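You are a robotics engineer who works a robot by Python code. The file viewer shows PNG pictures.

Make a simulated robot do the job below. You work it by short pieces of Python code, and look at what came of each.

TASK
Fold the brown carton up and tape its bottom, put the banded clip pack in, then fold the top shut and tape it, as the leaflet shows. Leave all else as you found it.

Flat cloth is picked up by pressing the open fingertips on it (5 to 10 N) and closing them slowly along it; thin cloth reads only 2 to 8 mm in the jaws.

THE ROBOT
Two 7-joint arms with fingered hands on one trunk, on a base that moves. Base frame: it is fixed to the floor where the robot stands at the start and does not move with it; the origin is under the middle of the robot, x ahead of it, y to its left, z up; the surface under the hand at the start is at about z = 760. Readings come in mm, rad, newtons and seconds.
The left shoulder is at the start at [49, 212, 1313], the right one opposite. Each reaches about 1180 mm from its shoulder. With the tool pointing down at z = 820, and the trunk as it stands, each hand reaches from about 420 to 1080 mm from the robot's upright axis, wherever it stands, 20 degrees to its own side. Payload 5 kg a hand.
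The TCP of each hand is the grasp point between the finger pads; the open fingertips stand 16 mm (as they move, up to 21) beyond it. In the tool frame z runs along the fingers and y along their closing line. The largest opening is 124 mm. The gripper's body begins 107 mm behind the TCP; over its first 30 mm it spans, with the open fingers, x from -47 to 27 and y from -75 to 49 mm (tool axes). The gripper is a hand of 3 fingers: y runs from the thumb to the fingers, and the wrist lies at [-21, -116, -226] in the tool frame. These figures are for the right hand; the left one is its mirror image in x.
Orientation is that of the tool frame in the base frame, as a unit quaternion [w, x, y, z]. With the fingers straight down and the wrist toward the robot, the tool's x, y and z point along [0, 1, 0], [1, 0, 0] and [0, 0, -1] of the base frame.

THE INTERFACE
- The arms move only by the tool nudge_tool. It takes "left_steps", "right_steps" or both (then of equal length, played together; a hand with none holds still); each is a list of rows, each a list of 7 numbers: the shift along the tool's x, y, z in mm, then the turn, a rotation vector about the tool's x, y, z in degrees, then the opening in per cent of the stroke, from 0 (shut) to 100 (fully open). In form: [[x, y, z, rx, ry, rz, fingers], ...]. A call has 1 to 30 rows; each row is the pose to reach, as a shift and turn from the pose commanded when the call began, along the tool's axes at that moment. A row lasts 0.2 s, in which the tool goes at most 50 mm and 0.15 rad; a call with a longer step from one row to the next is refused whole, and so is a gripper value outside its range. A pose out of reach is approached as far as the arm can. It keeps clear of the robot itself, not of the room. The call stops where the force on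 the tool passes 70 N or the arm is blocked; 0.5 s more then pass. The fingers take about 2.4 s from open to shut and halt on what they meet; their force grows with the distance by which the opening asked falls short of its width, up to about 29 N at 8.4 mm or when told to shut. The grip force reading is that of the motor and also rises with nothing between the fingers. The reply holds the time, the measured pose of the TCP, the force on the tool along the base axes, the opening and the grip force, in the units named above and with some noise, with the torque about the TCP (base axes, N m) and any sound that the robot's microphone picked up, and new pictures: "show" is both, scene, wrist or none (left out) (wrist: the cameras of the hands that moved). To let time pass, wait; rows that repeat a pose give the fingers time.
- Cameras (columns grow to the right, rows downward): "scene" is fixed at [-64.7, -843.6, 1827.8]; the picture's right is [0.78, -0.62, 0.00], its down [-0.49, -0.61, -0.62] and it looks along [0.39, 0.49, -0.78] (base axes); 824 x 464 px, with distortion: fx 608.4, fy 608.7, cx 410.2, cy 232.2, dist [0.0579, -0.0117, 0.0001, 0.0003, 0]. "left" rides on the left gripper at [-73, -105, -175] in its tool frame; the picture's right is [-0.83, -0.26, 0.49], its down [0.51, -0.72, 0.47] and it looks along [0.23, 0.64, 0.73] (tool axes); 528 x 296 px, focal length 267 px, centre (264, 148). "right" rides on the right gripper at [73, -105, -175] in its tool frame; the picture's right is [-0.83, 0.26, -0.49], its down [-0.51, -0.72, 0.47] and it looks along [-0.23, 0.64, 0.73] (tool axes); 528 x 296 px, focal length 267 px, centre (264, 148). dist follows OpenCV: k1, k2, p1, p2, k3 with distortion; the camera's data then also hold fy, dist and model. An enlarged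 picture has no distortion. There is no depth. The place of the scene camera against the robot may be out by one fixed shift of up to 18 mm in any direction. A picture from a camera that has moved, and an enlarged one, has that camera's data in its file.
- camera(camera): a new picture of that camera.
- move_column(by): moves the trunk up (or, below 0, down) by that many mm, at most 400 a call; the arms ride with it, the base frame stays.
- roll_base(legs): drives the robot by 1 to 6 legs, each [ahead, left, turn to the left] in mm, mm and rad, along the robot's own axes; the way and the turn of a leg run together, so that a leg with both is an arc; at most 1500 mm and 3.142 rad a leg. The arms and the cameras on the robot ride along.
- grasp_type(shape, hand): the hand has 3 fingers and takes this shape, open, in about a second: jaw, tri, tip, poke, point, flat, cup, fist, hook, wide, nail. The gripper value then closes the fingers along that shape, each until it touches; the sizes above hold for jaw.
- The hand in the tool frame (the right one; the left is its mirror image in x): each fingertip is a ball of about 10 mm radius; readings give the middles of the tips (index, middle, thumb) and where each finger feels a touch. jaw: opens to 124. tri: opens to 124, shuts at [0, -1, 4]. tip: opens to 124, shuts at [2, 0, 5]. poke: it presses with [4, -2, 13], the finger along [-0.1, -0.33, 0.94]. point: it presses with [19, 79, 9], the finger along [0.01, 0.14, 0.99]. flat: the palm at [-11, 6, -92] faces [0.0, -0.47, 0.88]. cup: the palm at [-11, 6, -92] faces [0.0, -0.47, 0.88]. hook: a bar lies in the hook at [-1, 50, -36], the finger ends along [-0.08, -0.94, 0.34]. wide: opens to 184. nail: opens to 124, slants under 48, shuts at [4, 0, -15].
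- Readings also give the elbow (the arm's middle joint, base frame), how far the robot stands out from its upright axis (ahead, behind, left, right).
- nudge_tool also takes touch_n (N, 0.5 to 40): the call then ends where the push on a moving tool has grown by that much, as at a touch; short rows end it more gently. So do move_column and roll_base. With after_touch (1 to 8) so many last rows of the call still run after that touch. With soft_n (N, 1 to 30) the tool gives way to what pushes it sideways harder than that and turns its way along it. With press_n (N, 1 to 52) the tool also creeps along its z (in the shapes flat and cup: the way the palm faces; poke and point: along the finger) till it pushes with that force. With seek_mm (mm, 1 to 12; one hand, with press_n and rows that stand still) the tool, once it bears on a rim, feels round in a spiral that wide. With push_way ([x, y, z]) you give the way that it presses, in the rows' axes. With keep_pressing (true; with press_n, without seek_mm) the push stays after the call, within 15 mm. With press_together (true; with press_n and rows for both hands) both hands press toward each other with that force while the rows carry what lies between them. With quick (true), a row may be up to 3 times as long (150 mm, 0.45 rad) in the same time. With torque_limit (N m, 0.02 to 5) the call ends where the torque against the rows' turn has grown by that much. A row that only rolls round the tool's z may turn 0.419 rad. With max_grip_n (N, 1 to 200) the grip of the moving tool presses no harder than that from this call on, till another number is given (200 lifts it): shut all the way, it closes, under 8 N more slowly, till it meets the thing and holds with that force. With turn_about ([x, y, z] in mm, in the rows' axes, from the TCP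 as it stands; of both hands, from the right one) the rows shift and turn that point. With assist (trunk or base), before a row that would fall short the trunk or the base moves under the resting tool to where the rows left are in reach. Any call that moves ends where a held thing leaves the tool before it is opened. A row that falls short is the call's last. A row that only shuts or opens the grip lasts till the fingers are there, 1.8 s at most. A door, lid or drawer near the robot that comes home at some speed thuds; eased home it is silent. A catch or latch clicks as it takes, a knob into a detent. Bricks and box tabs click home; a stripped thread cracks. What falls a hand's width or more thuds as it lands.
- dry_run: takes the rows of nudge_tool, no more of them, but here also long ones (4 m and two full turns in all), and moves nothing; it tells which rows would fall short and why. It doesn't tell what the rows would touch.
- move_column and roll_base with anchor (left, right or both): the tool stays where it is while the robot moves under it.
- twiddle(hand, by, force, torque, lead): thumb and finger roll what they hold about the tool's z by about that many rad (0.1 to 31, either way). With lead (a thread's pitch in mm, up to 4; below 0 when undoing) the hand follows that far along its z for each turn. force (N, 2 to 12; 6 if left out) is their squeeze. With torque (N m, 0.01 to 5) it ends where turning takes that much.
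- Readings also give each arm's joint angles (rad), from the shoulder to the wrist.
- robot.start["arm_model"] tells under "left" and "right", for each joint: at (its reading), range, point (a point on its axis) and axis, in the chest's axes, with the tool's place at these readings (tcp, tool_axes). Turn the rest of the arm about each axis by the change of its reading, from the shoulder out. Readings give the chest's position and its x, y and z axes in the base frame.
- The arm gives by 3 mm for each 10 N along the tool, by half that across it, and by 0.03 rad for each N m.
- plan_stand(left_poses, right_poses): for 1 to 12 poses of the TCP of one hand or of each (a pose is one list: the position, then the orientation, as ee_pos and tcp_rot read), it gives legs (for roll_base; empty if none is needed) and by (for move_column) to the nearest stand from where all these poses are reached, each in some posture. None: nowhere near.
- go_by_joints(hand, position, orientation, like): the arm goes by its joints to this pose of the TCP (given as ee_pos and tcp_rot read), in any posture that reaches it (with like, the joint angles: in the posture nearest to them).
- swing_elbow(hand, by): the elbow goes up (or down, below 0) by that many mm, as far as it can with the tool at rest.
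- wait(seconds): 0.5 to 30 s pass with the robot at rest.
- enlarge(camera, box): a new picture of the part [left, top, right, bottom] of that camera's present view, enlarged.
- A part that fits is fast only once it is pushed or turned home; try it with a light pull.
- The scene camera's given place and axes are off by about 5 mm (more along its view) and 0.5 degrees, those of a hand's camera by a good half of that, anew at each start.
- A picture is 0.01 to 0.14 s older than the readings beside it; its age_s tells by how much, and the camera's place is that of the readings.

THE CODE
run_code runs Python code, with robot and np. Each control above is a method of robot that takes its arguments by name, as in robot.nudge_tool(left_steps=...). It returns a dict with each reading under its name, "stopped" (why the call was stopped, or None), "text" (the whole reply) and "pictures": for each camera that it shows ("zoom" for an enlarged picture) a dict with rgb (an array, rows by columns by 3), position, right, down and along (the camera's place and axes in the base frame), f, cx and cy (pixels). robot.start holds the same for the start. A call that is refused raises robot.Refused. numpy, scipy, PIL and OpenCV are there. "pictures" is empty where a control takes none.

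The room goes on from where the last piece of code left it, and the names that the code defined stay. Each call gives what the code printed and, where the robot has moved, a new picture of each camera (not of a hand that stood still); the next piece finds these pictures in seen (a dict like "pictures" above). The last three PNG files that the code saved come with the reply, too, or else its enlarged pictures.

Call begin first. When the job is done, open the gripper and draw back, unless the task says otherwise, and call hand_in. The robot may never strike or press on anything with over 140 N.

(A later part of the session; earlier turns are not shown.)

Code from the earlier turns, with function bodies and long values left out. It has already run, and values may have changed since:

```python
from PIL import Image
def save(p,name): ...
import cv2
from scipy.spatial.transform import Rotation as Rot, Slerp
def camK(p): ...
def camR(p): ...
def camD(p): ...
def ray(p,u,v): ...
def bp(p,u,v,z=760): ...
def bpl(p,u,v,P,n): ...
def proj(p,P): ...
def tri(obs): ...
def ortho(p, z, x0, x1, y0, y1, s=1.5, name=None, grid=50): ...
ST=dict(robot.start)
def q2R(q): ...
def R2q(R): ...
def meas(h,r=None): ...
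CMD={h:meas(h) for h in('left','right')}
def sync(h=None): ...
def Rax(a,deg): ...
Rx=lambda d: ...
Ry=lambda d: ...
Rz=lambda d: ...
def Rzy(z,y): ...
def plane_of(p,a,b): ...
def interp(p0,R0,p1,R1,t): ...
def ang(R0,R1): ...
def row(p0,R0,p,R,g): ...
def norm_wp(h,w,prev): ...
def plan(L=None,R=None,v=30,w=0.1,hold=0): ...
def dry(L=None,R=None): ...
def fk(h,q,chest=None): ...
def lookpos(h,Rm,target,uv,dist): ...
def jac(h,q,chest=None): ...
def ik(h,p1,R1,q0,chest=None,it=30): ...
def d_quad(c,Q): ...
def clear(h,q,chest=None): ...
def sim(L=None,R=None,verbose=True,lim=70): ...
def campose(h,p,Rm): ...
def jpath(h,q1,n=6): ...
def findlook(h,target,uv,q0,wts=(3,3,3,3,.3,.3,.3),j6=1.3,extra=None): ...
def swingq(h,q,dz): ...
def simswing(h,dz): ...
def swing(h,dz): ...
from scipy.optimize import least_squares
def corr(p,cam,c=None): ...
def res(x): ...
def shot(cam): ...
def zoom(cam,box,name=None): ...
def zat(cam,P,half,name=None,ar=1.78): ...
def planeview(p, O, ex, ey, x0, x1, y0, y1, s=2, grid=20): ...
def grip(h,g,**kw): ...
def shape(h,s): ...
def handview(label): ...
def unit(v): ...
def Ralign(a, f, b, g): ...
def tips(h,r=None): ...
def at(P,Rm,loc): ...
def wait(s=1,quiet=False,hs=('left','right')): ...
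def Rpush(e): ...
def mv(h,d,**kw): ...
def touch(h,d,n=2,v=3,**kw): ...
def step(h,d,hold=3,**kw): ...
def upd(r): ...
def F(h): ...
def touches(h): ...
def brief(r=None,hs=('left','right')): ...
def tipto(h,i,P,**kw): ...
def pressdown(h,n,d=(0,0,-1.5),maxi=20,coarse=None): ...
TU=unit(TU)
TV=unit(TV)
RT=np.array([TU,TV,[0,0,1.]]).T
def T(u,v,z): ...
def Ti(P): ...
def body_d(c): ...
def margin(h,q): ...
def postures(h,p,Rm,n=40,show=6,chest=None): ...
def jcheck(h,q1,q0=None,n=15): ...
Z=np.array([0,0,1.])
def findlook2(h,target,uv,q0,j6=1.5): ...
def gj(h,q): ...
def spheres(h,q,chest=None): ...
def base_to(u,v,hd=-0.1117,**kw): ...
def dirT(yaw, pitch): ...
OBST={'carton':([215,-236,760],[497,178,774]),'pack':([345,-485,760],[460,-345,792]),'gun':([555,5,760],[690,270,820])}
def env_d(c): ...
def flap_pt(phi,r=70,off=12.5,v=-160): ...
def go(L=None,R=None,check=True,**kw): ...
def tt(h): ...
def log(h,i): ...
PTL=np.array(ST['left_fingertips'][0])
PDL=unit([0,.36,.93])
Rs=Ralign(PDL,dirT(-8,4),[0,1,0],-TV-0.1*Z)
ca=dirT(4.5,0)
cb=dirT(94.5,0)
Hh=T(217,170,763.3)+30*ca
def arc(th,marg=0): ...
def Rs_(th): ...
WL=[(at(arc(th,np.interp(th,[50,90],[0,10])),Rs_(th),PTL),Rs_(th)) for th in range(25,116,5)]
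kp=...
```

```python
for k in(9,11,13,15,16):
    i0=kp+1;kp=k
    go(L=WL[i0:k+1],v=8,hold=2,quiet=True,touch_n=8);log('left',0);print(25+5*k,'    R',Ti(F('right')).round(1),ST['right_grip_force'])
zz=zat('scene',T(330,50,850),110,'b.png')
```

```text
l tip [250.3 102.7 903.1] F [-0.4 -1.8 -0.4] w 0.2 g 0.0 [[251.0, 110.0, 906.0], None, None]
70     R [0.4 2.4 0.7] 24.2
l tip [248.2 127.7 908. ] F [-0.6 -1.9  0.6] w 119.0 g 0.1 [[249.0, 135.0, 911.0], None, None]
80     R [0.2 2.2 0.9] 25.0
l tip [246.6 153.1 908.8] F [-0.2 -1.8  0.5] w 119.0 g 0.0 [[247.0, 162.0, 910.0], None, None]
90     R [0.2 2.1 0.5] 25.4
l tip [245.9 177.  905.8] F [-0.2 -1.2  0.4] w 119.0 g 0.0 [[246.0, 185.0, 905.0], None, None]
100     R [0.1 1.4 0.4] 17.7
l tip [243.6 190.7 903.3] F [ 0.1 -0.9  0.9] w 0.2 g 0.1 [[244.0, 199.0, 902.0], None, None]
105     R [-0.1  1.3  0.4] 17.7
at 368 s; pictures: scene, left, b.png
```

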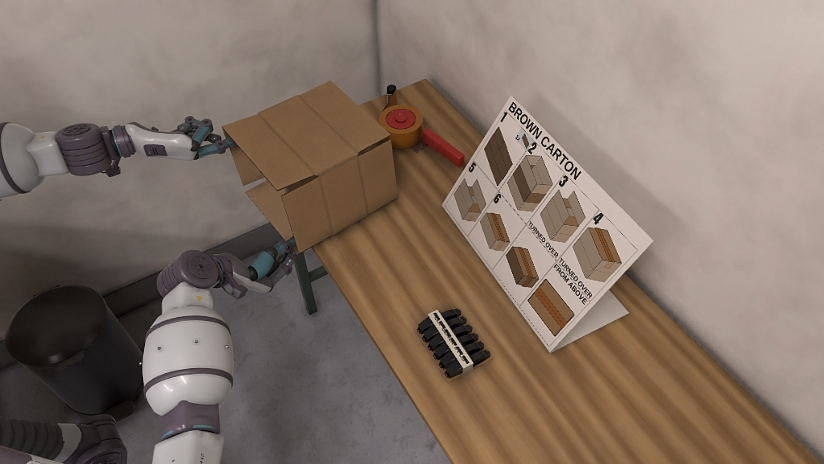

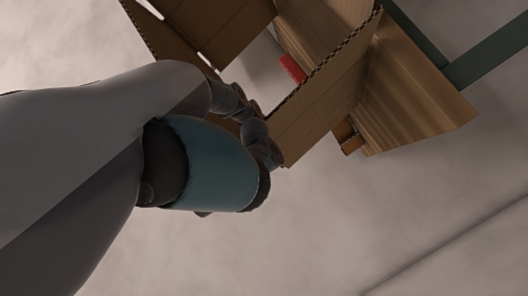

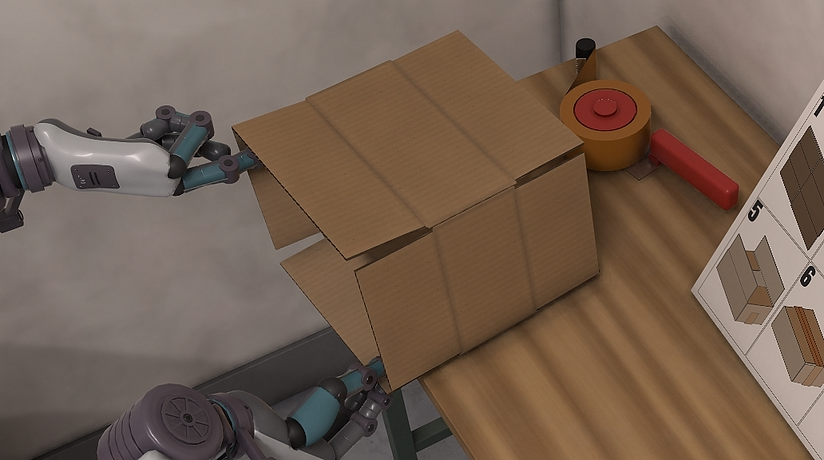

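```python
def sleeve_angle(zz,b1,b2,t1,t2,l1=None):
    B1=bp(zz,*b1,761);B2=bp(zz,*b2,761);a=unit(B2-B1);b=np.cross(Z,a)
    T1=bpl(zz,*t1,B1,a);T2=bpl(zz,*t2,B2,a)
    print('B',Ti(B1).round(1),Ti(B2).round(1),'H',np.linalg.norm(B2-B1).round(1),'yaw',np.degrees(np.arctan2(a@TV,a@TU)).round(1))
    for Tt,Bb in((T1,B1),(T2,B2)):
        d=Tt-Bb;print('T',Ti(Tt).round(1),'W',np.linalg.norm(d).round(1),'theta',np.degrees(np.arctan2(d[2],-d@b)).round(1))
    if l1: L1=bp(zz,*l1,T1[2]);print('L',np.linalg.norm(L1-T1).round(1),Ti(L1))
sleeve_angle(zz,(462,354),(534,307),(433,229),(517,184),(306,98))
go(L=[WL[k] for k in(15,14,13,12,11,10,9)],v=8,hold=3,quiet=True);log('left',0)
zz=zat('scene',T(330,50,850),110,'b.png')
```

```text
B [326.1 -57.2 761. ] [422.4 -40.4 761. ] H 97.7 yaw 9.9
T [323.1 -39.9 937. ] W 176.9 theta 95.7
T [420.3 -28.7 937.3] W 176.8 theta 93.9
L 239.8 [294.475 198.238 936.996]
l tip [249.7 104.5 904.2] F [ 0.  -0.4 -0.3] w 119.1 g 0.0 None
at 372 s; pictures: scene, right, left, b.png
```

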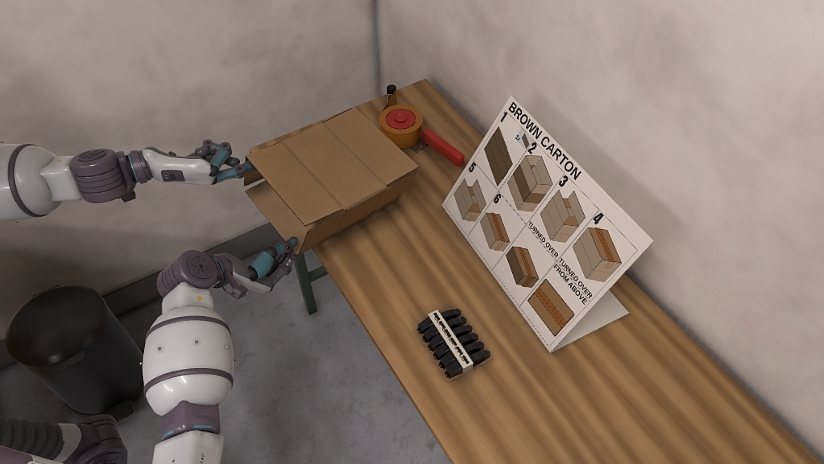

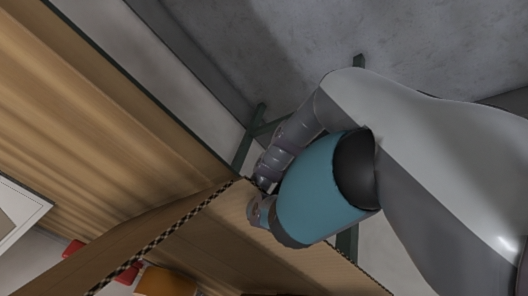

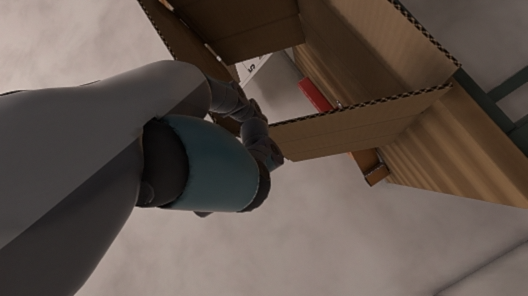

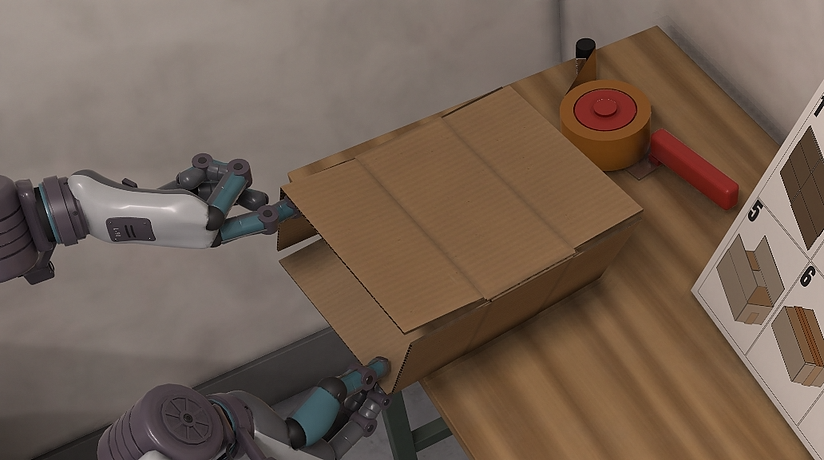

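```python
CL_,CW_,CH_,CF_=242.,167.,101.,84.
def carton_pts(x,fl=None):
    # x: u,v,z,rx,ry,rz(deg, in table axes),theta ; local: a=axis(0), b=along long wall(1), c=along short wall(2); origin B_l/B_s hinge at mid height
    Rm=RT@Rot.from_rotvec(np.radians(x[3:6])).as_matrix();O=T(*x[:3]);t=np.radians(x[6])
    s=np.array([0,-np.cos(t),np.sin(t)])*CW_;l=np.array([0,CL_,0]);C=[np.zeros(3),s,s+l,l];P={}
    for i in range(4):
        P['n%d'%i]=C[i]+[-CH_/2,0,0];P['f%d'%i]=C[i]+[CH_/2,0,0]
    cen=(s+l)/2
    for i,nm in enumerate(('Bs','Tl','Ts','Bl')):
        a,b=C[i],C[(i+1)%4];e=unit(b-a);n=np.cross([1,0,0],e);n*=np.sign(n@(cen-a))
        for end,sg in(('n',-1),('f',1)):
            ph=np.radians((fl or {}).get(end+nm,0));d=np.array([sg*np.cos(ph),0,0])+n*np.sin(ph)
            for j,c in enumerate((a+e*3,b-e*3)):
                P[end+nm+'r%d'%j]=c+[sg*CH_/2,0,0];P[end+nm+str(j)]=P[end+nm+'r%d'%j]+d*CF_
    return {k:O+Rm@v for k,v in P.items()}
def overlay(p,P,name):
    im=np.asarray(p['rgb']).astype('uint8').copy()
    def ln(a,b,c):
        q=proj(p,[P[a],P[b]]);cv2.line(im,tuple(np.clip(q[0],-5000,5000).round().astype(int)),tuple(np.clip(q[1],-5000,5000).round().astype(int)),c,1,cv2.LINE_AA)
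    for i in range(4): ln('n%d'%i,'f%d'%i,(0,255,0));ln('n%d'%i,'n%d'%((i+1)%4),(0,255,0));ln('f%d'%i,'f%d'%((i+1)%4),(0,255,0))
    for e in'nf':
        for nm in('Bs','Tl','Ts','Bl'):
            k=e+nm;ln(k+'r0',k+'0',(0,200,255));ln(k+'0',k+'1',(0,200,255));ln(k+'1',k+'r1',(0,200,255))
    Image.fromarray(im).save(name)
def fitc(obs,x0,free,fl0=None,ffree=()):
    fl0=dict(fl0 or {})
    def un(y):
        x=np.array(x0,float);x[list(free)]=y[:len(free)];fl=dict(fl0);fl.update(dict(zip(ffree,y[len(free):])));return x,fl
    def f(y):
        P=carton_pts(*un(y));r=[]
        for p,k,u,v in obs: o,d=ray(p,u,v);r+=list(np.cross(d,P[k]-o))
        return r
    s=least_squares(f,np.r_[np.array(x0,float)[list(free)],[fl0.get(k,0) for k in ffree]]);x,fl=un(s.x)
    print('fit',x.round(1).tolist(),{k:round(float(v),1) for k,v in fl.items()},'res',np.linalg.norm(np.reshape(s.fun,(-1,3)),axis=1).round(1));return x,fl
XC,FL=fitc([(zz,'n1',488,300),(zz,'f1',576,252),(zz,'n2',355,158),(zz,'f2',442,116),(zz,'fTl1',511,86),(zz,'fTl0',643,211),(zz,'nBl0',279,262),(zz,'nTl0',406,333),(zz,'nTl1',281,186),(zz,'nTs1',278,251),(zz,'nBs0',392,391)],[370,-60,761.6,0,0,5,63],(0,1,5,6),ffree=('nTl','nTs'))
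overlay(zz,carton_pts(XC,FL),'a.png')
```

```text
fit [376.2, -54.2, 761.6, 0.0, 0.0, 5.8, 65.7] {'nTl': -8.0, 'nTs': -3.8} res [0.7 1.  0.8 3.3 4.7 1.7 6.4 1.5 1.2 0.8 3.4]
at 372 s; pictures: a.png
```

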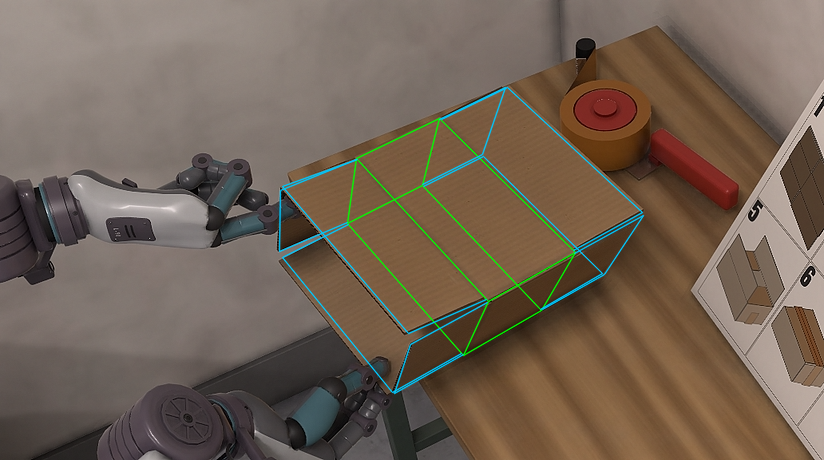

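```python
Pc=carton_pts(XC,FL);ca=unit(Pc['f0']-Pc['n0']);cb=np.cross(Z,ca);Hh=Pc['n3']-55*ca;print(Ti(Hh))
def Rs_(th): return Ralign(PDL,dirT(np.interp(th,[70,100,130],[10,6,0]),4),[0,1,0],-TV-np.interp(th,[90,130],[0.1,0.5])*Z)
ths=list(range(70,136,5));WL=[(at(arc(th,np.interp(th,[50,90],[0,12])),Rs_(th),PTL),Rs_(th)) for th in ths]
print(Ti(arc(130,12)));sim(L=WL,lim=100)
```

```text
[246.627 175.781 761.6  ]
[239.008 250.363 868.837]
left rows 14 err 0.4 q [-0.3   0.91  0.22  2.03 -0.67  0.01 -0.47] elbow [-413.  447. 1062.] {'table': (93, 'tip', 13), 'cab': (72, 'elbow', 13)}
at 372 s; pictures: none, as the robot has not moved
```

```python
for a,b in((0,5),(5,8),(8,10),(10,12),(12,13)):
    go(L=WL[a:b],v=8,hold=2,quiet=True,touch_n=8);print(ths[b-1],end=' ');log('left',0)
z1=zat('scene',T(330,80,850),110,'a.png')
go(L=WL[12:3:-1],v=8,hold=3,quiet=True);log('left',0)
zz=zat('scene',T(330,50,850),110,'b.png')
```

```text
90 l tip [246.3 156.7 903.5] F [-0.1 -0.8  0.6] w 119.1 g 0.0 [[246.0, 166.0, 904.0], None, None]
105 l tip [242.1 194.8 896. ] F [-0.1 -1.   0.4] w 119.1 g 0.2 [[242.0, 203.0, 896.0], None, None]
115 l tip [241.1 216.2 888.8] F [-0.1 -1.1  0.7] w 119.1 g 0.0 [[241.0, 225.0, 887.0], None, None]
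125 l tip [237.4 236.4 874.3] F [ 0.1 -0.9  0.9] w 119.1 g 0.1 [[236.0, 244.0, 870.0], None, None]
130 l tip [235.4 244.9 866.4] F [ 0.5 -0.7  1.3] w 0.0 g 0.0 [[236.0, 252.0, 862.0], None, None]
l tip [246.9 158.2 904.1] F [ 0.  -0.2  0.2] w 119.0 g 0.1 None
at 385 s; pictures: scene, left, a.png, b.png
```

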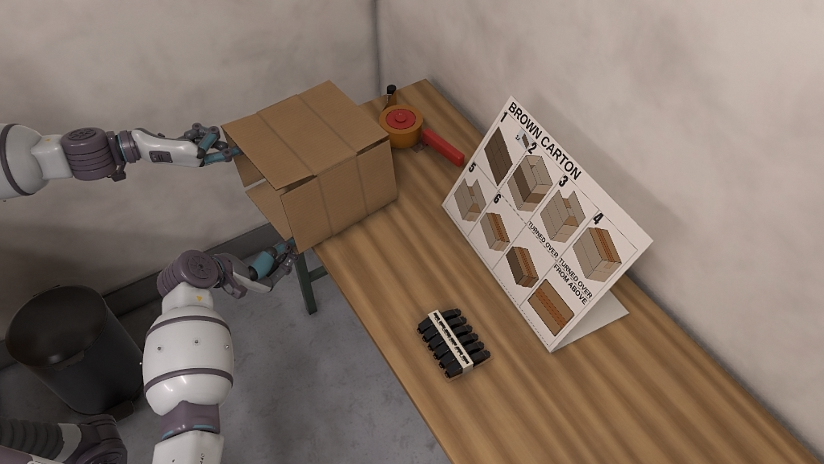

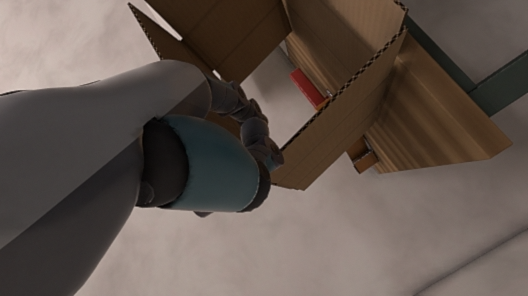

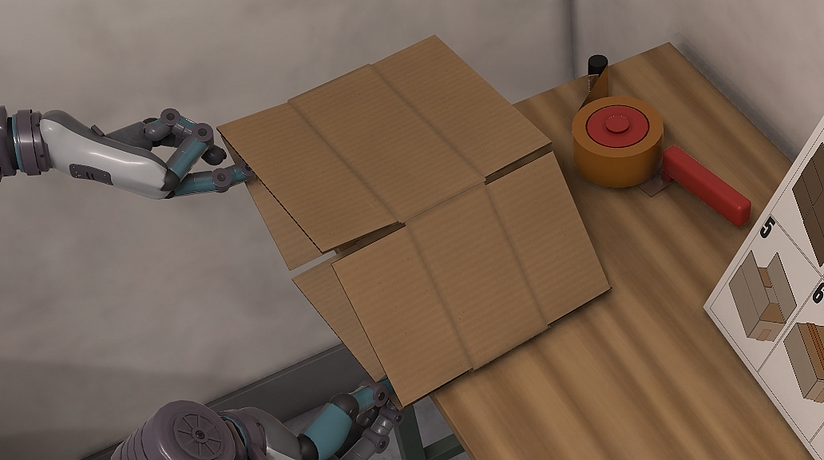

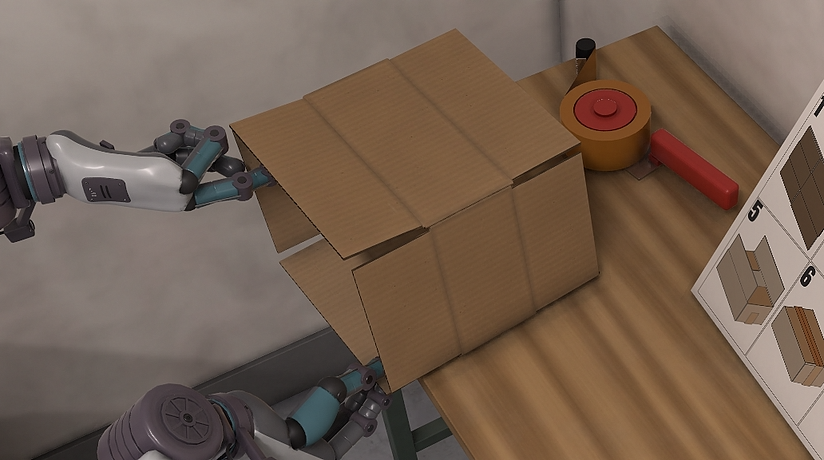

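```python
fitc([(z1,'n1',402,224),(z1,'f1',485,181),(z1,'n2',288,101),(z1,'f2',371,64),(z1,'n0',473,371),(z1,'f0',549,326),(z1,'nBl0',292,279),(z1,'nBs0',403,407),(z1,'fBs0',610,287)],XC,(0,1,5,6))
XC,FL=fitc([(zz,'n1',429,228),(zz,'f1',513,183),(zz,'n2',303,96),(zz,'f2',390,58),(zz,'n0',462,354),(zz,'f0',537,309),(zz,'nBl0',279,263),(zz,'nTl0',343,258),(zz,'nTl1',230,124),(zz,'nTs1',278,253),(zz,'nBs0',390,392),(zz,'nBs1',352,270),(zz,'fBs0',599,272)],XC,(0,1,5,6),ffree=('nTl','nTs','nBs'))
overlay(zz,carton_pts(XC,FL),'a.png')
```

```text
fit [374.5, -50.3, 761.6, 0.0, 0.0, 6.1, 127.6] {} res [2.9 3.6 1.  4.2 1.5 1.6 6.5 0.9 1. ]
fit [374.7, -52.2, 761.6, 0.0, 0.0, 6.0, 100.9] {'nTl': -7.5, 'nTs': -0.5, 'nBs': 0.4} res [2.9 1.2 1.2 5.  1.5 2.3 6.6 3.9 0.9 0.4 1.2 1.5 1.7]
at 385 s; pictures: a.png
```

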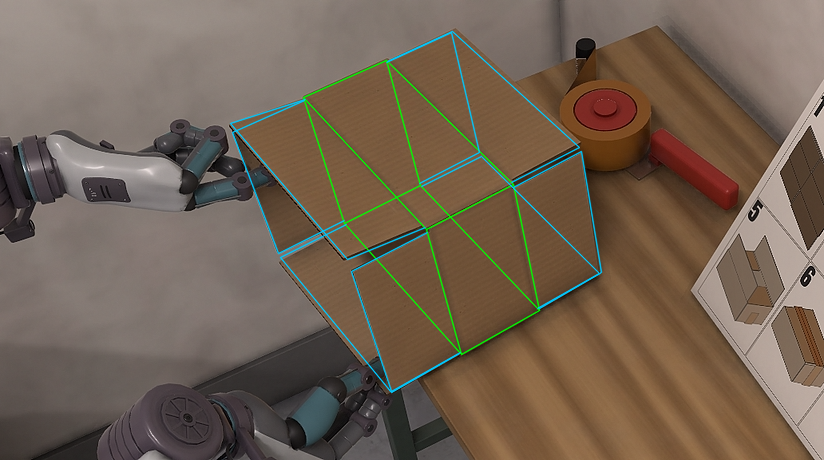

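```python
Pc=carton_pts(XC,FL);ca=unit(Pc['f0']-Pc['n0']);cb=np.cross(Z,ca);Ho=Pc['n3']-12*ca
def arco(th,off=11.5,rho=148):
    t=np.radians(th);return Ho+rho*(-np.cos(t)*cb+np.sin(t)*Z)+off*(np.sin(t)*cb+np.cos(t)*Z)
Ro=Ralign(PDL,dirT(-12,8),[0,1,0],-TV-0.2*Z)
p1=tips('left')[0]-55*ca;p2=arco(101,40);p2b=p2-105*ca
WL=[(at(p1,CMD['left'][1],PTL),),(at(p2b,Ro,PTL),Ro),(at(p2,Ro,PTL),Ro),(at(arco(104),Ro,PTL),Ro)];print(Ti(p1),Ti(p2b),Ti(p2));sim(L=WL,lim=100)
```

```text
[192.156 152.453 904.082] [175.786 238.061 899.248] [280.21  249.044 899.248]
left rows 13 err 0.0 q [-0.16  1.08  0.14  1.91 -0.47  0.24 -0.25] elbow [-337.  482. 1103.] {'wallL': (79, 'elbow', 12), 'cab': (17, 'elbow', 2)}
at 385 s; pictures: none, as the robot has not moved
```

```python
WL=[(at(p1+[3,0,0],Ro,PTL),Ro),(at(p2b+22*ca,Ro,PTL),Ro),(at(p2,Ro,PTL),Ro),(at(arco(104),Ro,PTL),Ro)];print(Ti(Pc['nTs0']),Ti(Pc['nTl1']));sim(L=WL,lim=100)
```

```text
[212.347 205.965 922.497] [213.399 202.843 936.594]
left rows 13 err 0.0 q [-0.16  1.09  0.14  1.91 -0.43  0.24 -0.28] elbow [-335.  483. 1106.] {'wallL': (77, 'elbow', 12), 'cab': (58, 'elbow', 7)}
at 385 s; pictures: none, as the robot has not moved
```

```python
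WL=[(at(p1-6*ca,Ro,PTL),Ro),(at(p2b+12*ca,Ro,PTL),Ro),(at(p2,Ro,PTL),Ro),(at(arco(104),Ro,PTL),Ro)]
go(L=WL,v=15,quiet=True,hold=1)
for th in(96,88,80,74):
    go(L=(at(arco(th),Ro,PTL),),v=7,hold=2,quiet=True,touch_n=8);print(th,end=' ');log('left',0)
go(L=[(at(arco(th),Ro,PTL),) for th in(80,90,100,106)],v=7,hold=2,quiet=True);log('left',0)
zz=zat('scene',T(330,50,850),110,'b.png')
```

```text
96 l tip [281.8 202.3 905.3] F [ 0.1  0.1 -0.2] w 119.0 g 0.1 None
88 l tip [282.6 182.1 907.7] F [ 0.  -0.2 -0.2] w 119.0 g 0.0 None
80 l tip [286.  162.6 907.7] F [-0.2  0.3 -0.1] w 0.0 g 0.1 None
74 l tip [287.2 146.6 904.9] F [0.  0.4 0.1] w 0.0 g 0.0 None
l tip [279.5 227.8 900.7] F [0.2 0.1 0.2] w 0.0 g 0.0 None
at 398 s; pictures: scene, right, left, b.png
```

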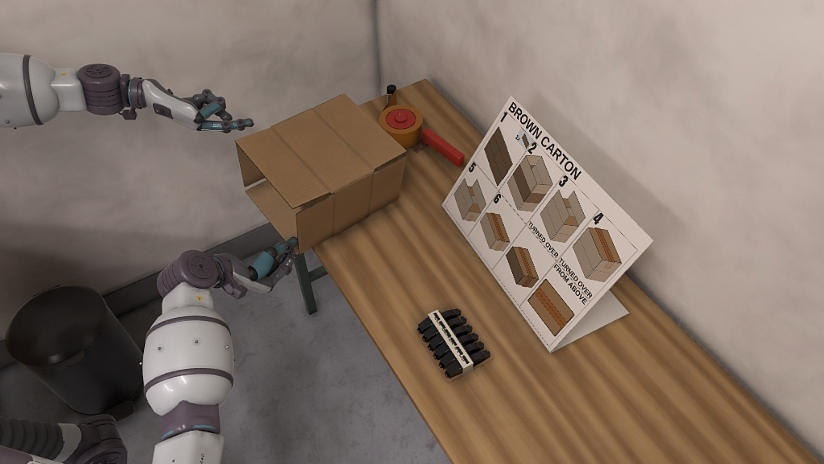

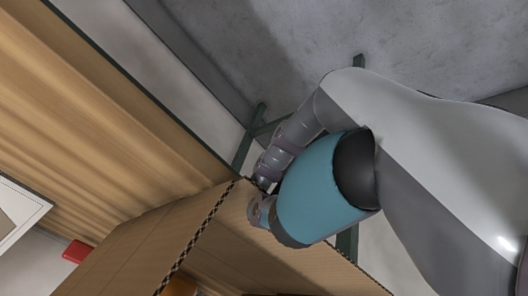

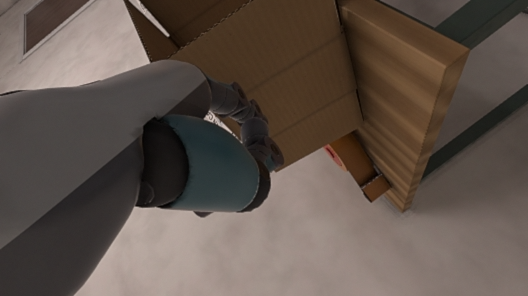

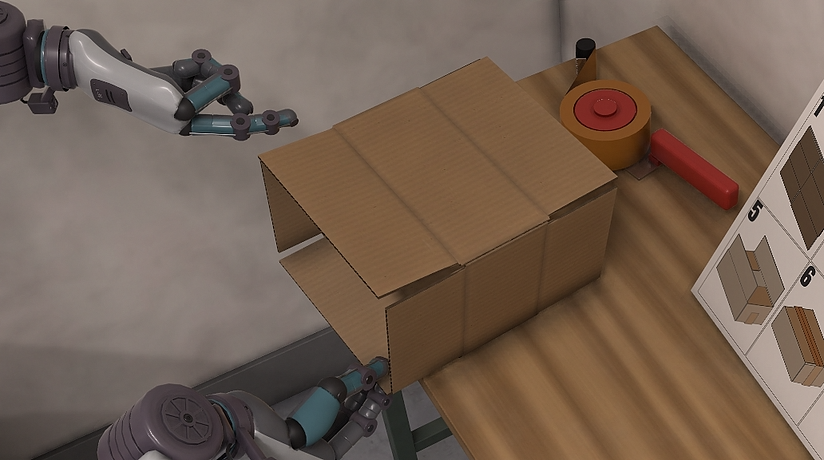

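```python
XC,FL=fitc([(zz,'n1',463,264),(zz,'f1',550,219),(zz,'n2',333,125),(zz,'f2',420,87),(zz,'n0',463,355),(zz,'f0',538,314),(zz,'nTl0',379,296),(zz,'nTl1',259,157),(zz,'nTs1',278,253),(zz,'nBs0',391,393),(zz,'nBs1',385,308),(zz,'fBs0',601,275),(zz,'fTl0',617,178)],XC,(0,1,5,6),ffree=('nTl','nTs','nBs'))
wait(8,True);z1=zat('scene',T(330,50,850),110);overlay(z1,carton_pts(XC,FL),'a.png')
```

```text
fit [375.3, -54.3, 761.6, 0.0, 0.0, 5.6, 80.7] {'nTl': -6.3, 'nTs': -1.9, 'nBs': 0.2} res [2.5 1.5 1.6 3.2 1.2 4.4 2.3 1.9 1.8 1.6 1.5 2.5 2.5]
at 406 s; pictures: scene, right, a.png
```

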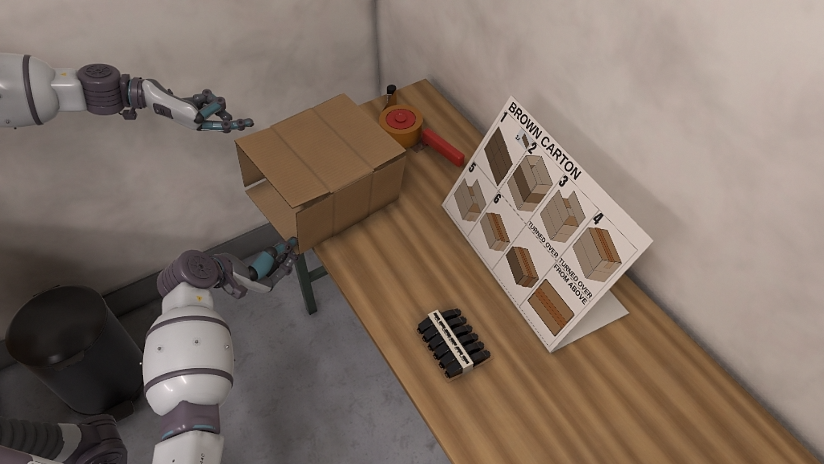

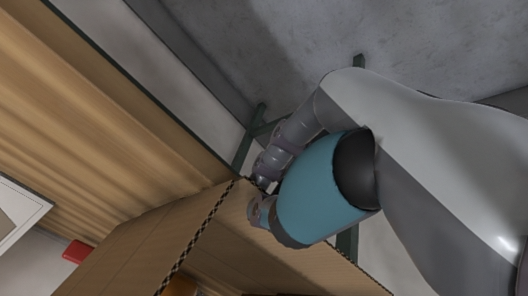

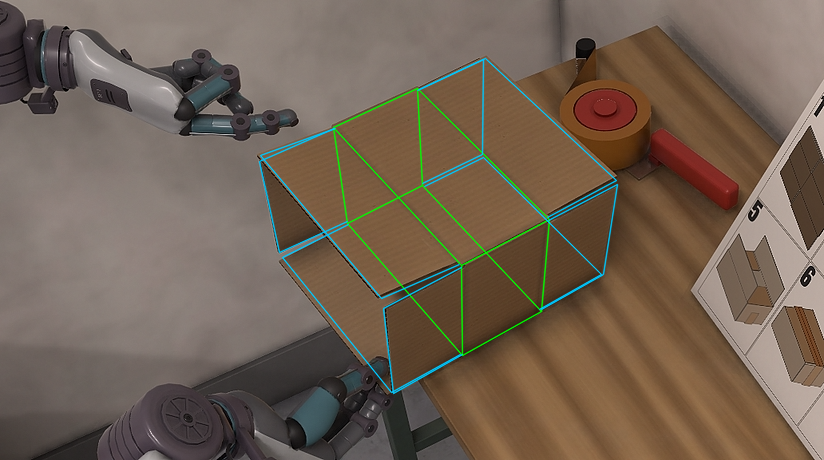

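```python
Pc=carton_pts(XC,FL);ca=unit(Pc['f0']-Pc['n0']);sd=unit(Pc['n1']-Pc['n0']);nin=np.cross(sd,ca);print(Ti(nin))
gR=(Pc['n0']+Pc['n1'])/2-26*ca;gL=(Pc['n2']+Pc['n3'])/2-26*ca
RgR=Rzy(ca,nin);RgL=Rzy(ca,-nin);print(Ti(gR),Ti(gL))
OBST['carton']=([212,-110,760],[520,190,930])
WR=[(CMD['right'][0]-60*dirT(20,0),None,45),(gR-125*ca,RgR,45),(gR,RgR,45)]
WL=[(CMD['left'][0]-60*dirT(-12,0)+40*TV,),(gL-100*ca,RgL),(gL,RgL)]
sim(L=WL,R=WR,lim=100)
```

```text
[-0.096  0.982  0.162]
[300.495 -75.221 843.994] [276.882 165.624 843.994]
left rows 27 err 0.3 q [ 0.05  0.81 -0.13  1.86 -0.57  0.25 -0.44] elbow [-334.  400.  985.] {'wallL': (77, 'fore', 3), 'table': (43, 'tip', 26), 'cab': (58, 'elbow', 21), 'carton': (-15, 'knuckle', 26)}
right rows 27 err 0.3 q [ 0.43  0.25 -0.72  1.74 -0.04  0.02 -1.15] elbow [-303. -472.  848.] {'table': (31, 'tip', 0), 'carton': (-30, 'knuckle', 26)}
arm-arm (94, 'knuckle', 'knuckle', 24)
at 406 s; pictures: none, as the robot has not moved
```

```python
grip('right',45,quiet=True)
go(L=WL[:1],R=WR[:1],v=15,quiet=True);shape('left','jaw');grip('left',45,quiet=True)
go(L=[(gL-115*ca,RgL,45)],R=[(gR-125*ca,RgR,45)],hold=2);print(Ti(ST['left_elbow']),Ti(ST['right_elbow']))
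zz=zat('scene',T(300,50,850),110);overlay(zz,Pc,'a.png')
```

```text
left p [179.7 134.8 844.6] z [ 1.   -0.01 -0.  ] y [-0.01 -0.99 -0.16] F [-0.27 -0.1  -0.02] T [-0.04, -0.01, 0.0] w 53.7 g 0.0 err [ 1.1 -0.5  0.6] touch None
right p [ 165.6 -108.5  841.1] z [ 1.   -0.01 -0.  ] y [0.01 0.99 0.16] F [ 0.14 -0.11  0.49] T [-0.01, 0.03, 0.0] w 56.3 g 0.0 err [ 0.4 -2.  -2.9] touch None
[-491.216  335.02  1000.5  ] [-370.063 -519.701  851.9  ]
at 417 s; pictures: scene, right, left, a.png
```

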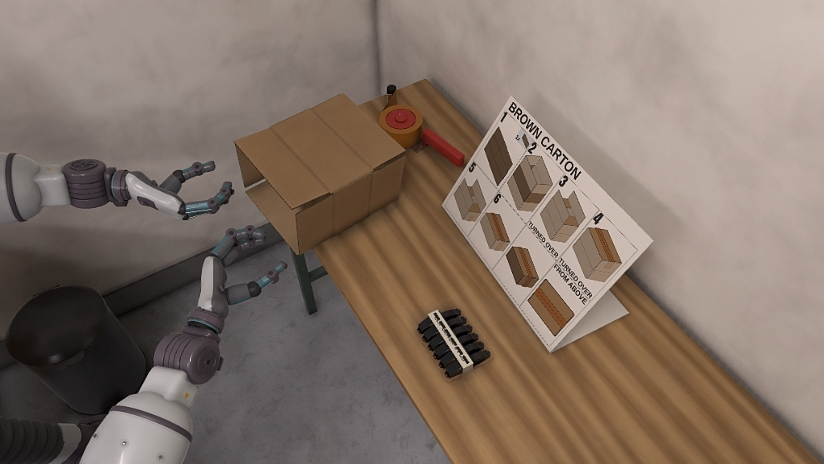

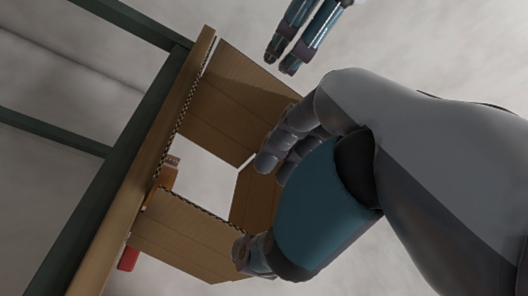

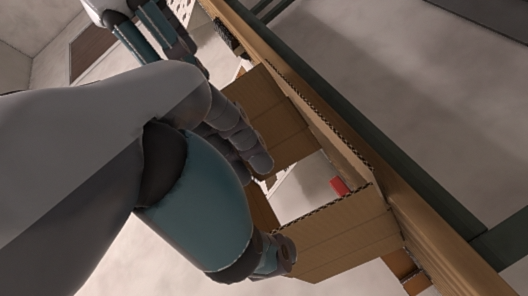

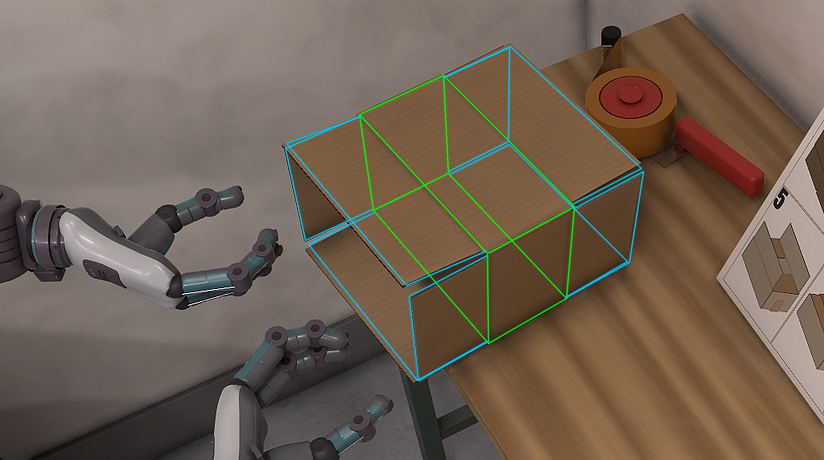

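```python
go(L=(gL+[0,2,0],RgL),R=(gR+[0,2,2],RgR),v=10,touch_n=5,hold=1,quiet=True)
go(L=(None,None,0),R=(None,None,0),hold=5,max_grip_n=200)
def both(moves):
    # moves: list of (new midpoint, rotation about midpoint (base))
    M=(CMD['left'][0]+CMD['right'][0])/2;o={'left':[],'right':[]}
    for Mn,Rr in moves:
        for h in o: o[h].append((np.array(Mn)+Rr@(CMD[h][0]-M),Rr@CMD[h][1]))
    return o['left'],o['right']
cb=np.cross(Z,ca);yw=np.degrees(np.arctan2(ca@TV,ca@TU))
WL,WR=both([(T(289,45,880),np.eye(3)),(T(295,20,960),Rax(cb,25)),(T(310,-20,1010),Rz(-yw/2)@Rax(cb,55)),(T(350,-80,1010),Rz(-yw)@Rax(cb,90)),(T(390,-120,1000),Rz(-yw)@Rax(cb,90))])
sim(L=WL,R=WR,lim=100)
```

```text
left p [293.2 134.5 845. ] z [ 1.   -0.01  0.  ] y [-0.01 -0.99 -0.16] F [-0.19 -0.47 -0.04] T [-0.12, 0.01, -0.06] w 0.0 g 28.8 err [-0.4 -1.2  1. ] touch [[298.1, 135.7, 835.6], [296.8, 132.4, 859.8], [296.8, 137.0, 845.4]]
right p [ 290.3 -107.2  845.2] z [ 1.   -0.01 -0.  ] y [0.01 0.99 0.16] F [-0.03  0.3  -0.08] T [0.07, 0.03, 0.06] w 0.0 g 28.7 err [ 0.1 -0.9 -0.8] touch [[295.5, -105.3, 838.5], [294.2, -108.7, 860.1], [293.4, -108.6, 844.6]]
left rows 23 err 0.4 q [ 1.97  0.77 -1.86  1.37  2.31 -1.13 -1.36] elbow [  87.  315. 1324.] {'wallL': (34, 'elbow', 6), 'table': (80, 'tip', 0), 'carton': (-18, 'knuckle', 3)}
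right rows 23 err 0.0 q [ 1.18  0.33 -0.53  1.51  1.18 -1.62 -0.72] elbow [ -18. -549. 1031.] {'table': (87, 'tip', 0), 'carton': (-30, 'knuckle', 0)}
arm-arm (94, 'knuckle', 'knuckle', 0)
at 426 s; pictures: scene, right, left
```

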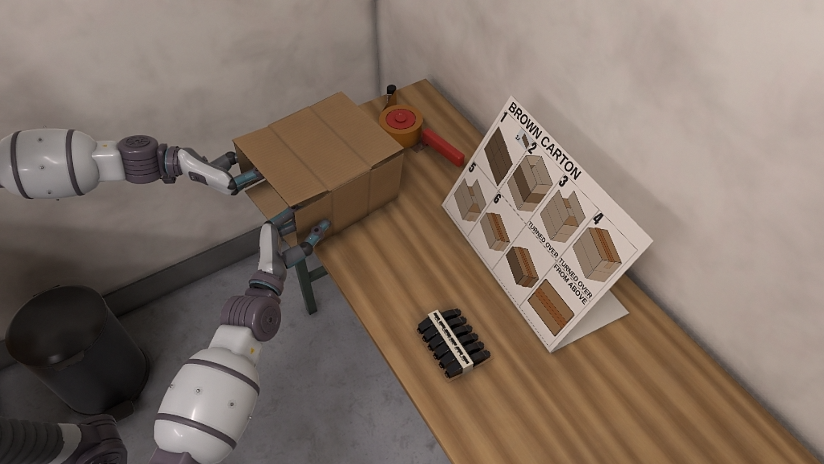

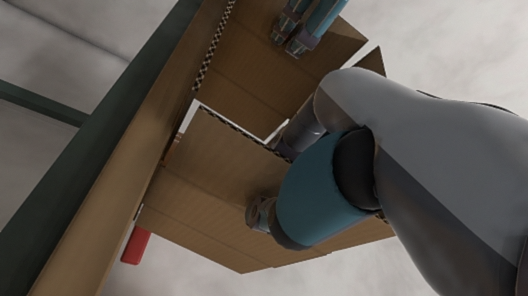

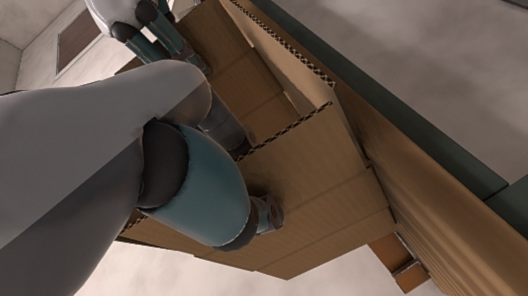

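```python
WL,WR=both([(T(285,35,870),np.eye(3)),(T(280,-50,885),np.eye(3)),(T(290,-90,960),Rax(cb,25)),(T(305,-110,1010),Rz(-yw/2)@Rax(cb,55)),(T(350,-120,1010),Rz(-yw)@Rax(cb,90)),(T(390,-130,995),Rz(-yw)@Rax(cb,90))])
sim(L=WL,R=WR,lim=100)
go(L=WL[:2],R=WR[:2],v=12,hold=2)
```

```text
left rows 26 err 0.3 q [ 1.64  0.76 -1.33  1.38  1.97 -1.32 -1.21] elbow [  78.  313. 1223.] {'wallL': (60, 'elbow', 11), 'table': (75, 'tip', 0), 'carton': (-13, 'knuckle', 0)}
right rows 26 err 0.4 q [ 1.29  0.49 -0.78  1.51  1.37 -1.44 -0.68] elbow [ -19. -612. 1081.] {'table': (82, 'tip', 0), 'carton': (-27, 'knuckle', 0)}
arm-arm (94, 'knuckle', 'knuckle', 0)
left p [273.6  39.1 885.1] z [ 1.   -0.01  0.  ] y [-0.01 -0.99 -0.16] F [-0.23 -3.78 -0.2 ] T [-0.1, 0.04, -0.08] w 0.0 g 29.3 err [-0.8 -1.   1.1] touch [[279.0, 40.7, 875.6], [278.0, 36.7, 900.8], [276.8, 42.0, 885.5]]
right p [ 270.4 -203.7  884.5] z [ 1.   -0.01 -0.  ] y [0.01 0.99 0.16] F [ 0.04  2.92 -0.54] T [0.02, 0.08, 0.09] w 0.0 g 29.1 err [-0.6 -1.8 -1.5] touch [[276.4, -201.4, 877.2], [275.1, -205.3, 899.3], [273.9, -206.5, 883.7]]
at 429 s; pictures: scene, right, left
```

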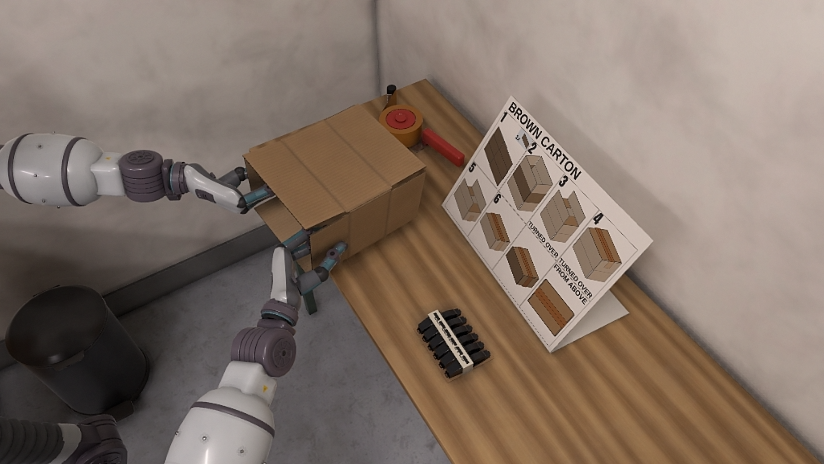

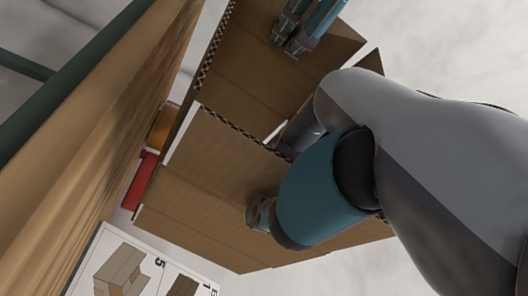

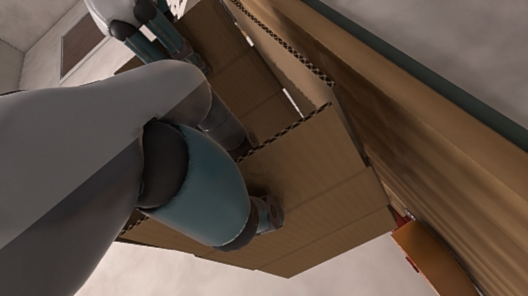

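```python
go(L=WL[2:],R=WR[2:],v=20,w=0.08,hold=2)
zz=zat('scene',T(390,-130,900),130,'a.png')
```

```text
left p [385.5 -54.1 995.3] z [-0.  0. -1.] y [-0.27 -0.96 -0.  ] F [ 0.51 -3.76 -0.6 ] T [-0.11, -0.01, 0.08] w 0.0 g 29.0 err [-0.1 -1.8  0.3] touch [[376.5, -52.2, 989.2], [399.3, -58.3, 990.5], [386.6, -51.0, 992.5]]
right p [ 360.6 -294.8  994.1] z [-0.  0. -1.] y [ 0.28  0.96 -0.  ] F [ 0.5   3.29 -0.78] T [0.08, -0.05, -0.05] w 0.0 g 28.9 err [ 0.  -1.8 -0.9] touch [[352.2, -290.8, 989.4], [375.4, -297.9, 988.9], [358.7, -296.7, 991.7]]
at 434 s; pictures: scene, right, left, a.png
```

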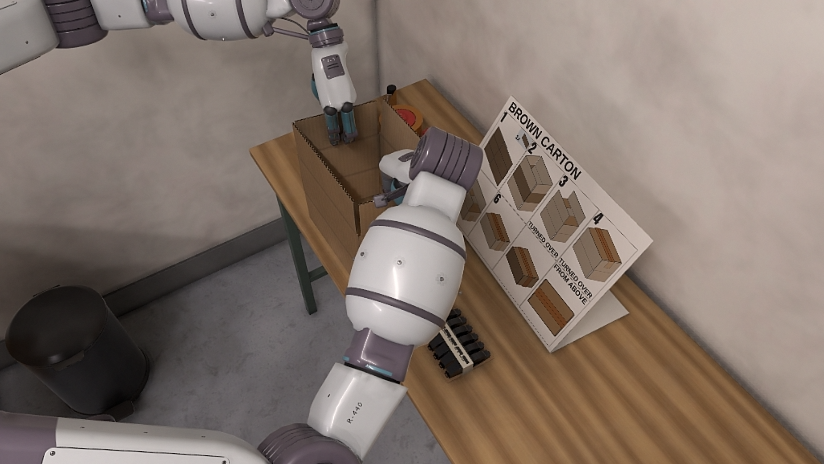

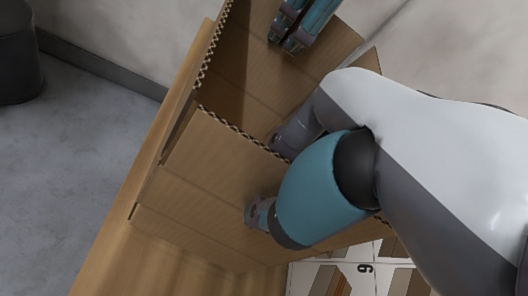

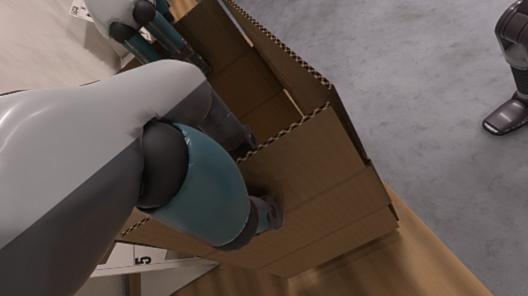

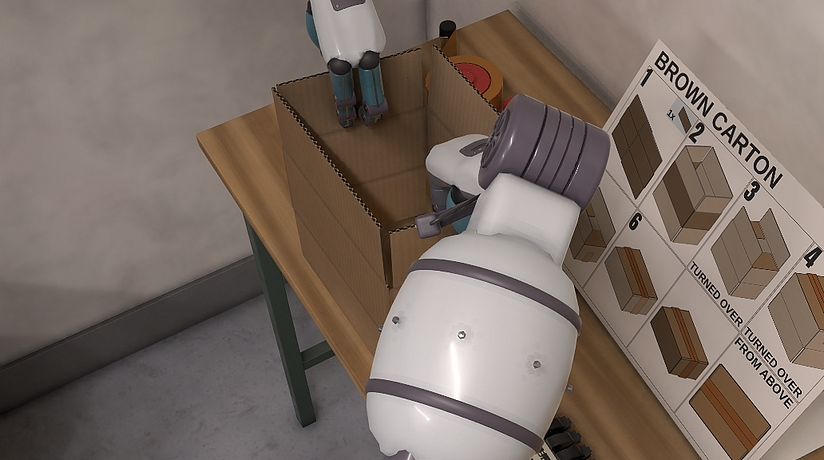

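```python
go(L=(CMD['left'][0]-1.5*TV,Rz(12)@CMD['left'][1]),R=(CMD['right'][0]+1.5*TV,Rz(12)@CMD['right'][1]),w=0.04,quiet=True)
def down2(d,**kw): return go(L=(CMD['left'][0]+[0,0,-d],),R=(CMD['right'][0]+[0,0,-d],),quiet=True,**kw)
down2(15,v=8)
for i in range(10):
    down2(2,hold=2);print(meas('left')[0][2],F('left'),F('right'))
    if F('left')[2]+F('right')[2]>1: break
PS=zat('scene',T(390,-130,900),130,'a.png');PL=shot('left');PR=shot('right')
def big(p,name,s=2):
    Image.fromarray(np.asarray(p['rgb']).astype('uint8')).resize((p['rgb'].shape[1]*s,p['rgb'].shape[0]*s),Image.BICUBIC).save(name)
```

```text
978.8 [ 0.09 -1.39 -0.75] [ 0.49  1.47 -1.09]
975.9 [-0.42 -0.94  0.06] [ 0.25  0.95 -0.84]
972.5 [-0.27 -1.64 -0.14] [ 0.27  1.64 -0.77]
972.0 [-0.57 -0.59  0.41] [-0.5   0.21  0.78]
at 440 s; pictures: scene, right, left, a.png
```

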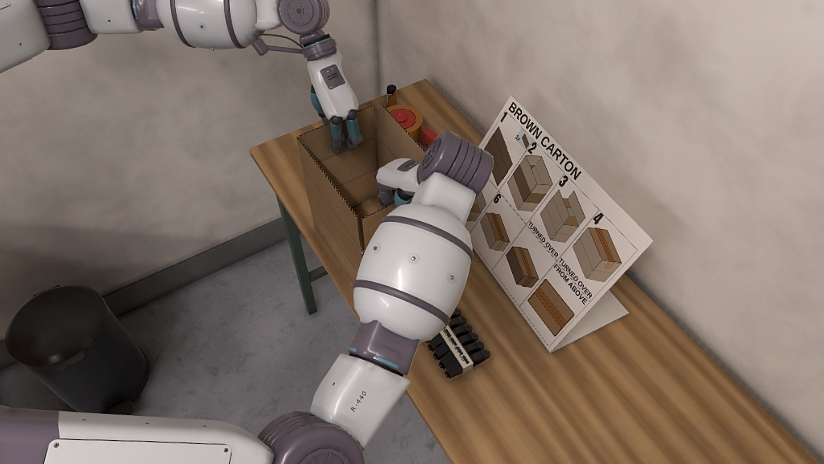

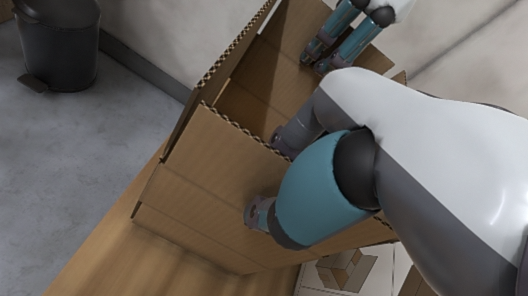

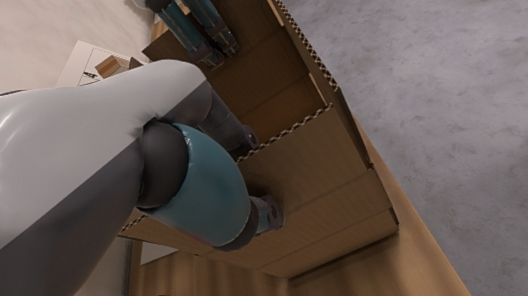

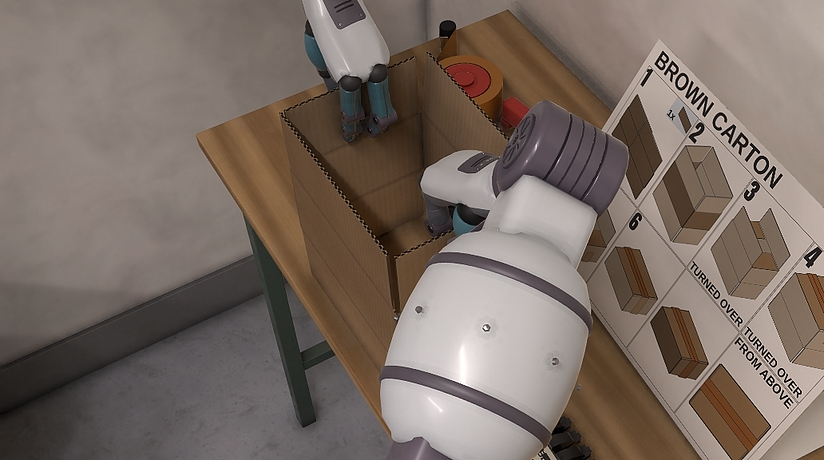

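```python
import inspect
def carton_pts(x,fl=None):
    Rm=RT@Rot.from_euler('xyz',x[3:6],degrees=True).as_matrix();O=T(*x[:3]);t=np.radians(x[6])
    s=np.array([0,-np.cos(t),np.sin(t)])*CW_;l=np.array([0,CL_,0]);cen=(s+l)/2;C=[np.zeros(3)-cen,s-cen,s+l-cen,l-cen];P={}
    for i in range(4):
        P['n%d'%i]=C[i]+[-CH_/2,0,0];P['f%d'%i]=C[i]+[CH_/2,0,0]
    for i,nm in enumerate(('Bs','Tl','Ts','Bl')):
        a,b=C[i],C[(i+1)%4];e=unit(b-a);n=np.cross([1,0,0],e);n*=np.sign(n@(-a))
        for end,sg in(('n',-1),('f',1)):
            ph=np.radians((fl or {}).get(end+nm,0));d=np.array([sg*np.cos(ph),0,0])+n*np.sin(ph)
            for j,c in enumerate((a+e*3.5,b-e*3.5)):
                P[end+nm+'r%d'%j]=c+[sg*CH_/2,0,0];P[end+nm+str(j)]=P[end+nm+'r%d'%j]+d*CF_
    return {k:O+Rm@v for k,v in P.items()}
XC,FL=fitc([(PS,'nTs1',285,110),(PS,'nTs0',414,57),(PS,'nTl1',427,52),(PS,'nBl0',282,114),(PS,'nBl1',386,254),(PS,'nBs0',395,258),(PL,'nTs1',332,103),(PL,'nTs0',121,232),(PL,'fTs1',398,233),(PL,'fTs0',290,282),(PR,'nBs0',201,101),(PR,'fBs0',133,221),(PR,'fBs1',241,275),(PR,'nBs1',392,241)],[390,-130,894.5,0,90,0,90],(0,1,2,5,6),ffree=('nTl','nTs','nBs','nBl'))
overlay(PS,carton_pts(XC,FL),'a.png')
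```

```text
fit [391.8, -124.4, 894.2, 0.0, 90.0, -0.1, 91.5] {'nTl': -8.1, 'nTs': 2.9, 'nBs': -4.8, 'nBl': -2.5} res [2.8 2.2 1.  3.6 0.8 3.1 3.7 5.6 1.4 5.6 3.1 3.4 5.9 6.4]
at 440 s; pictures: a.png
```

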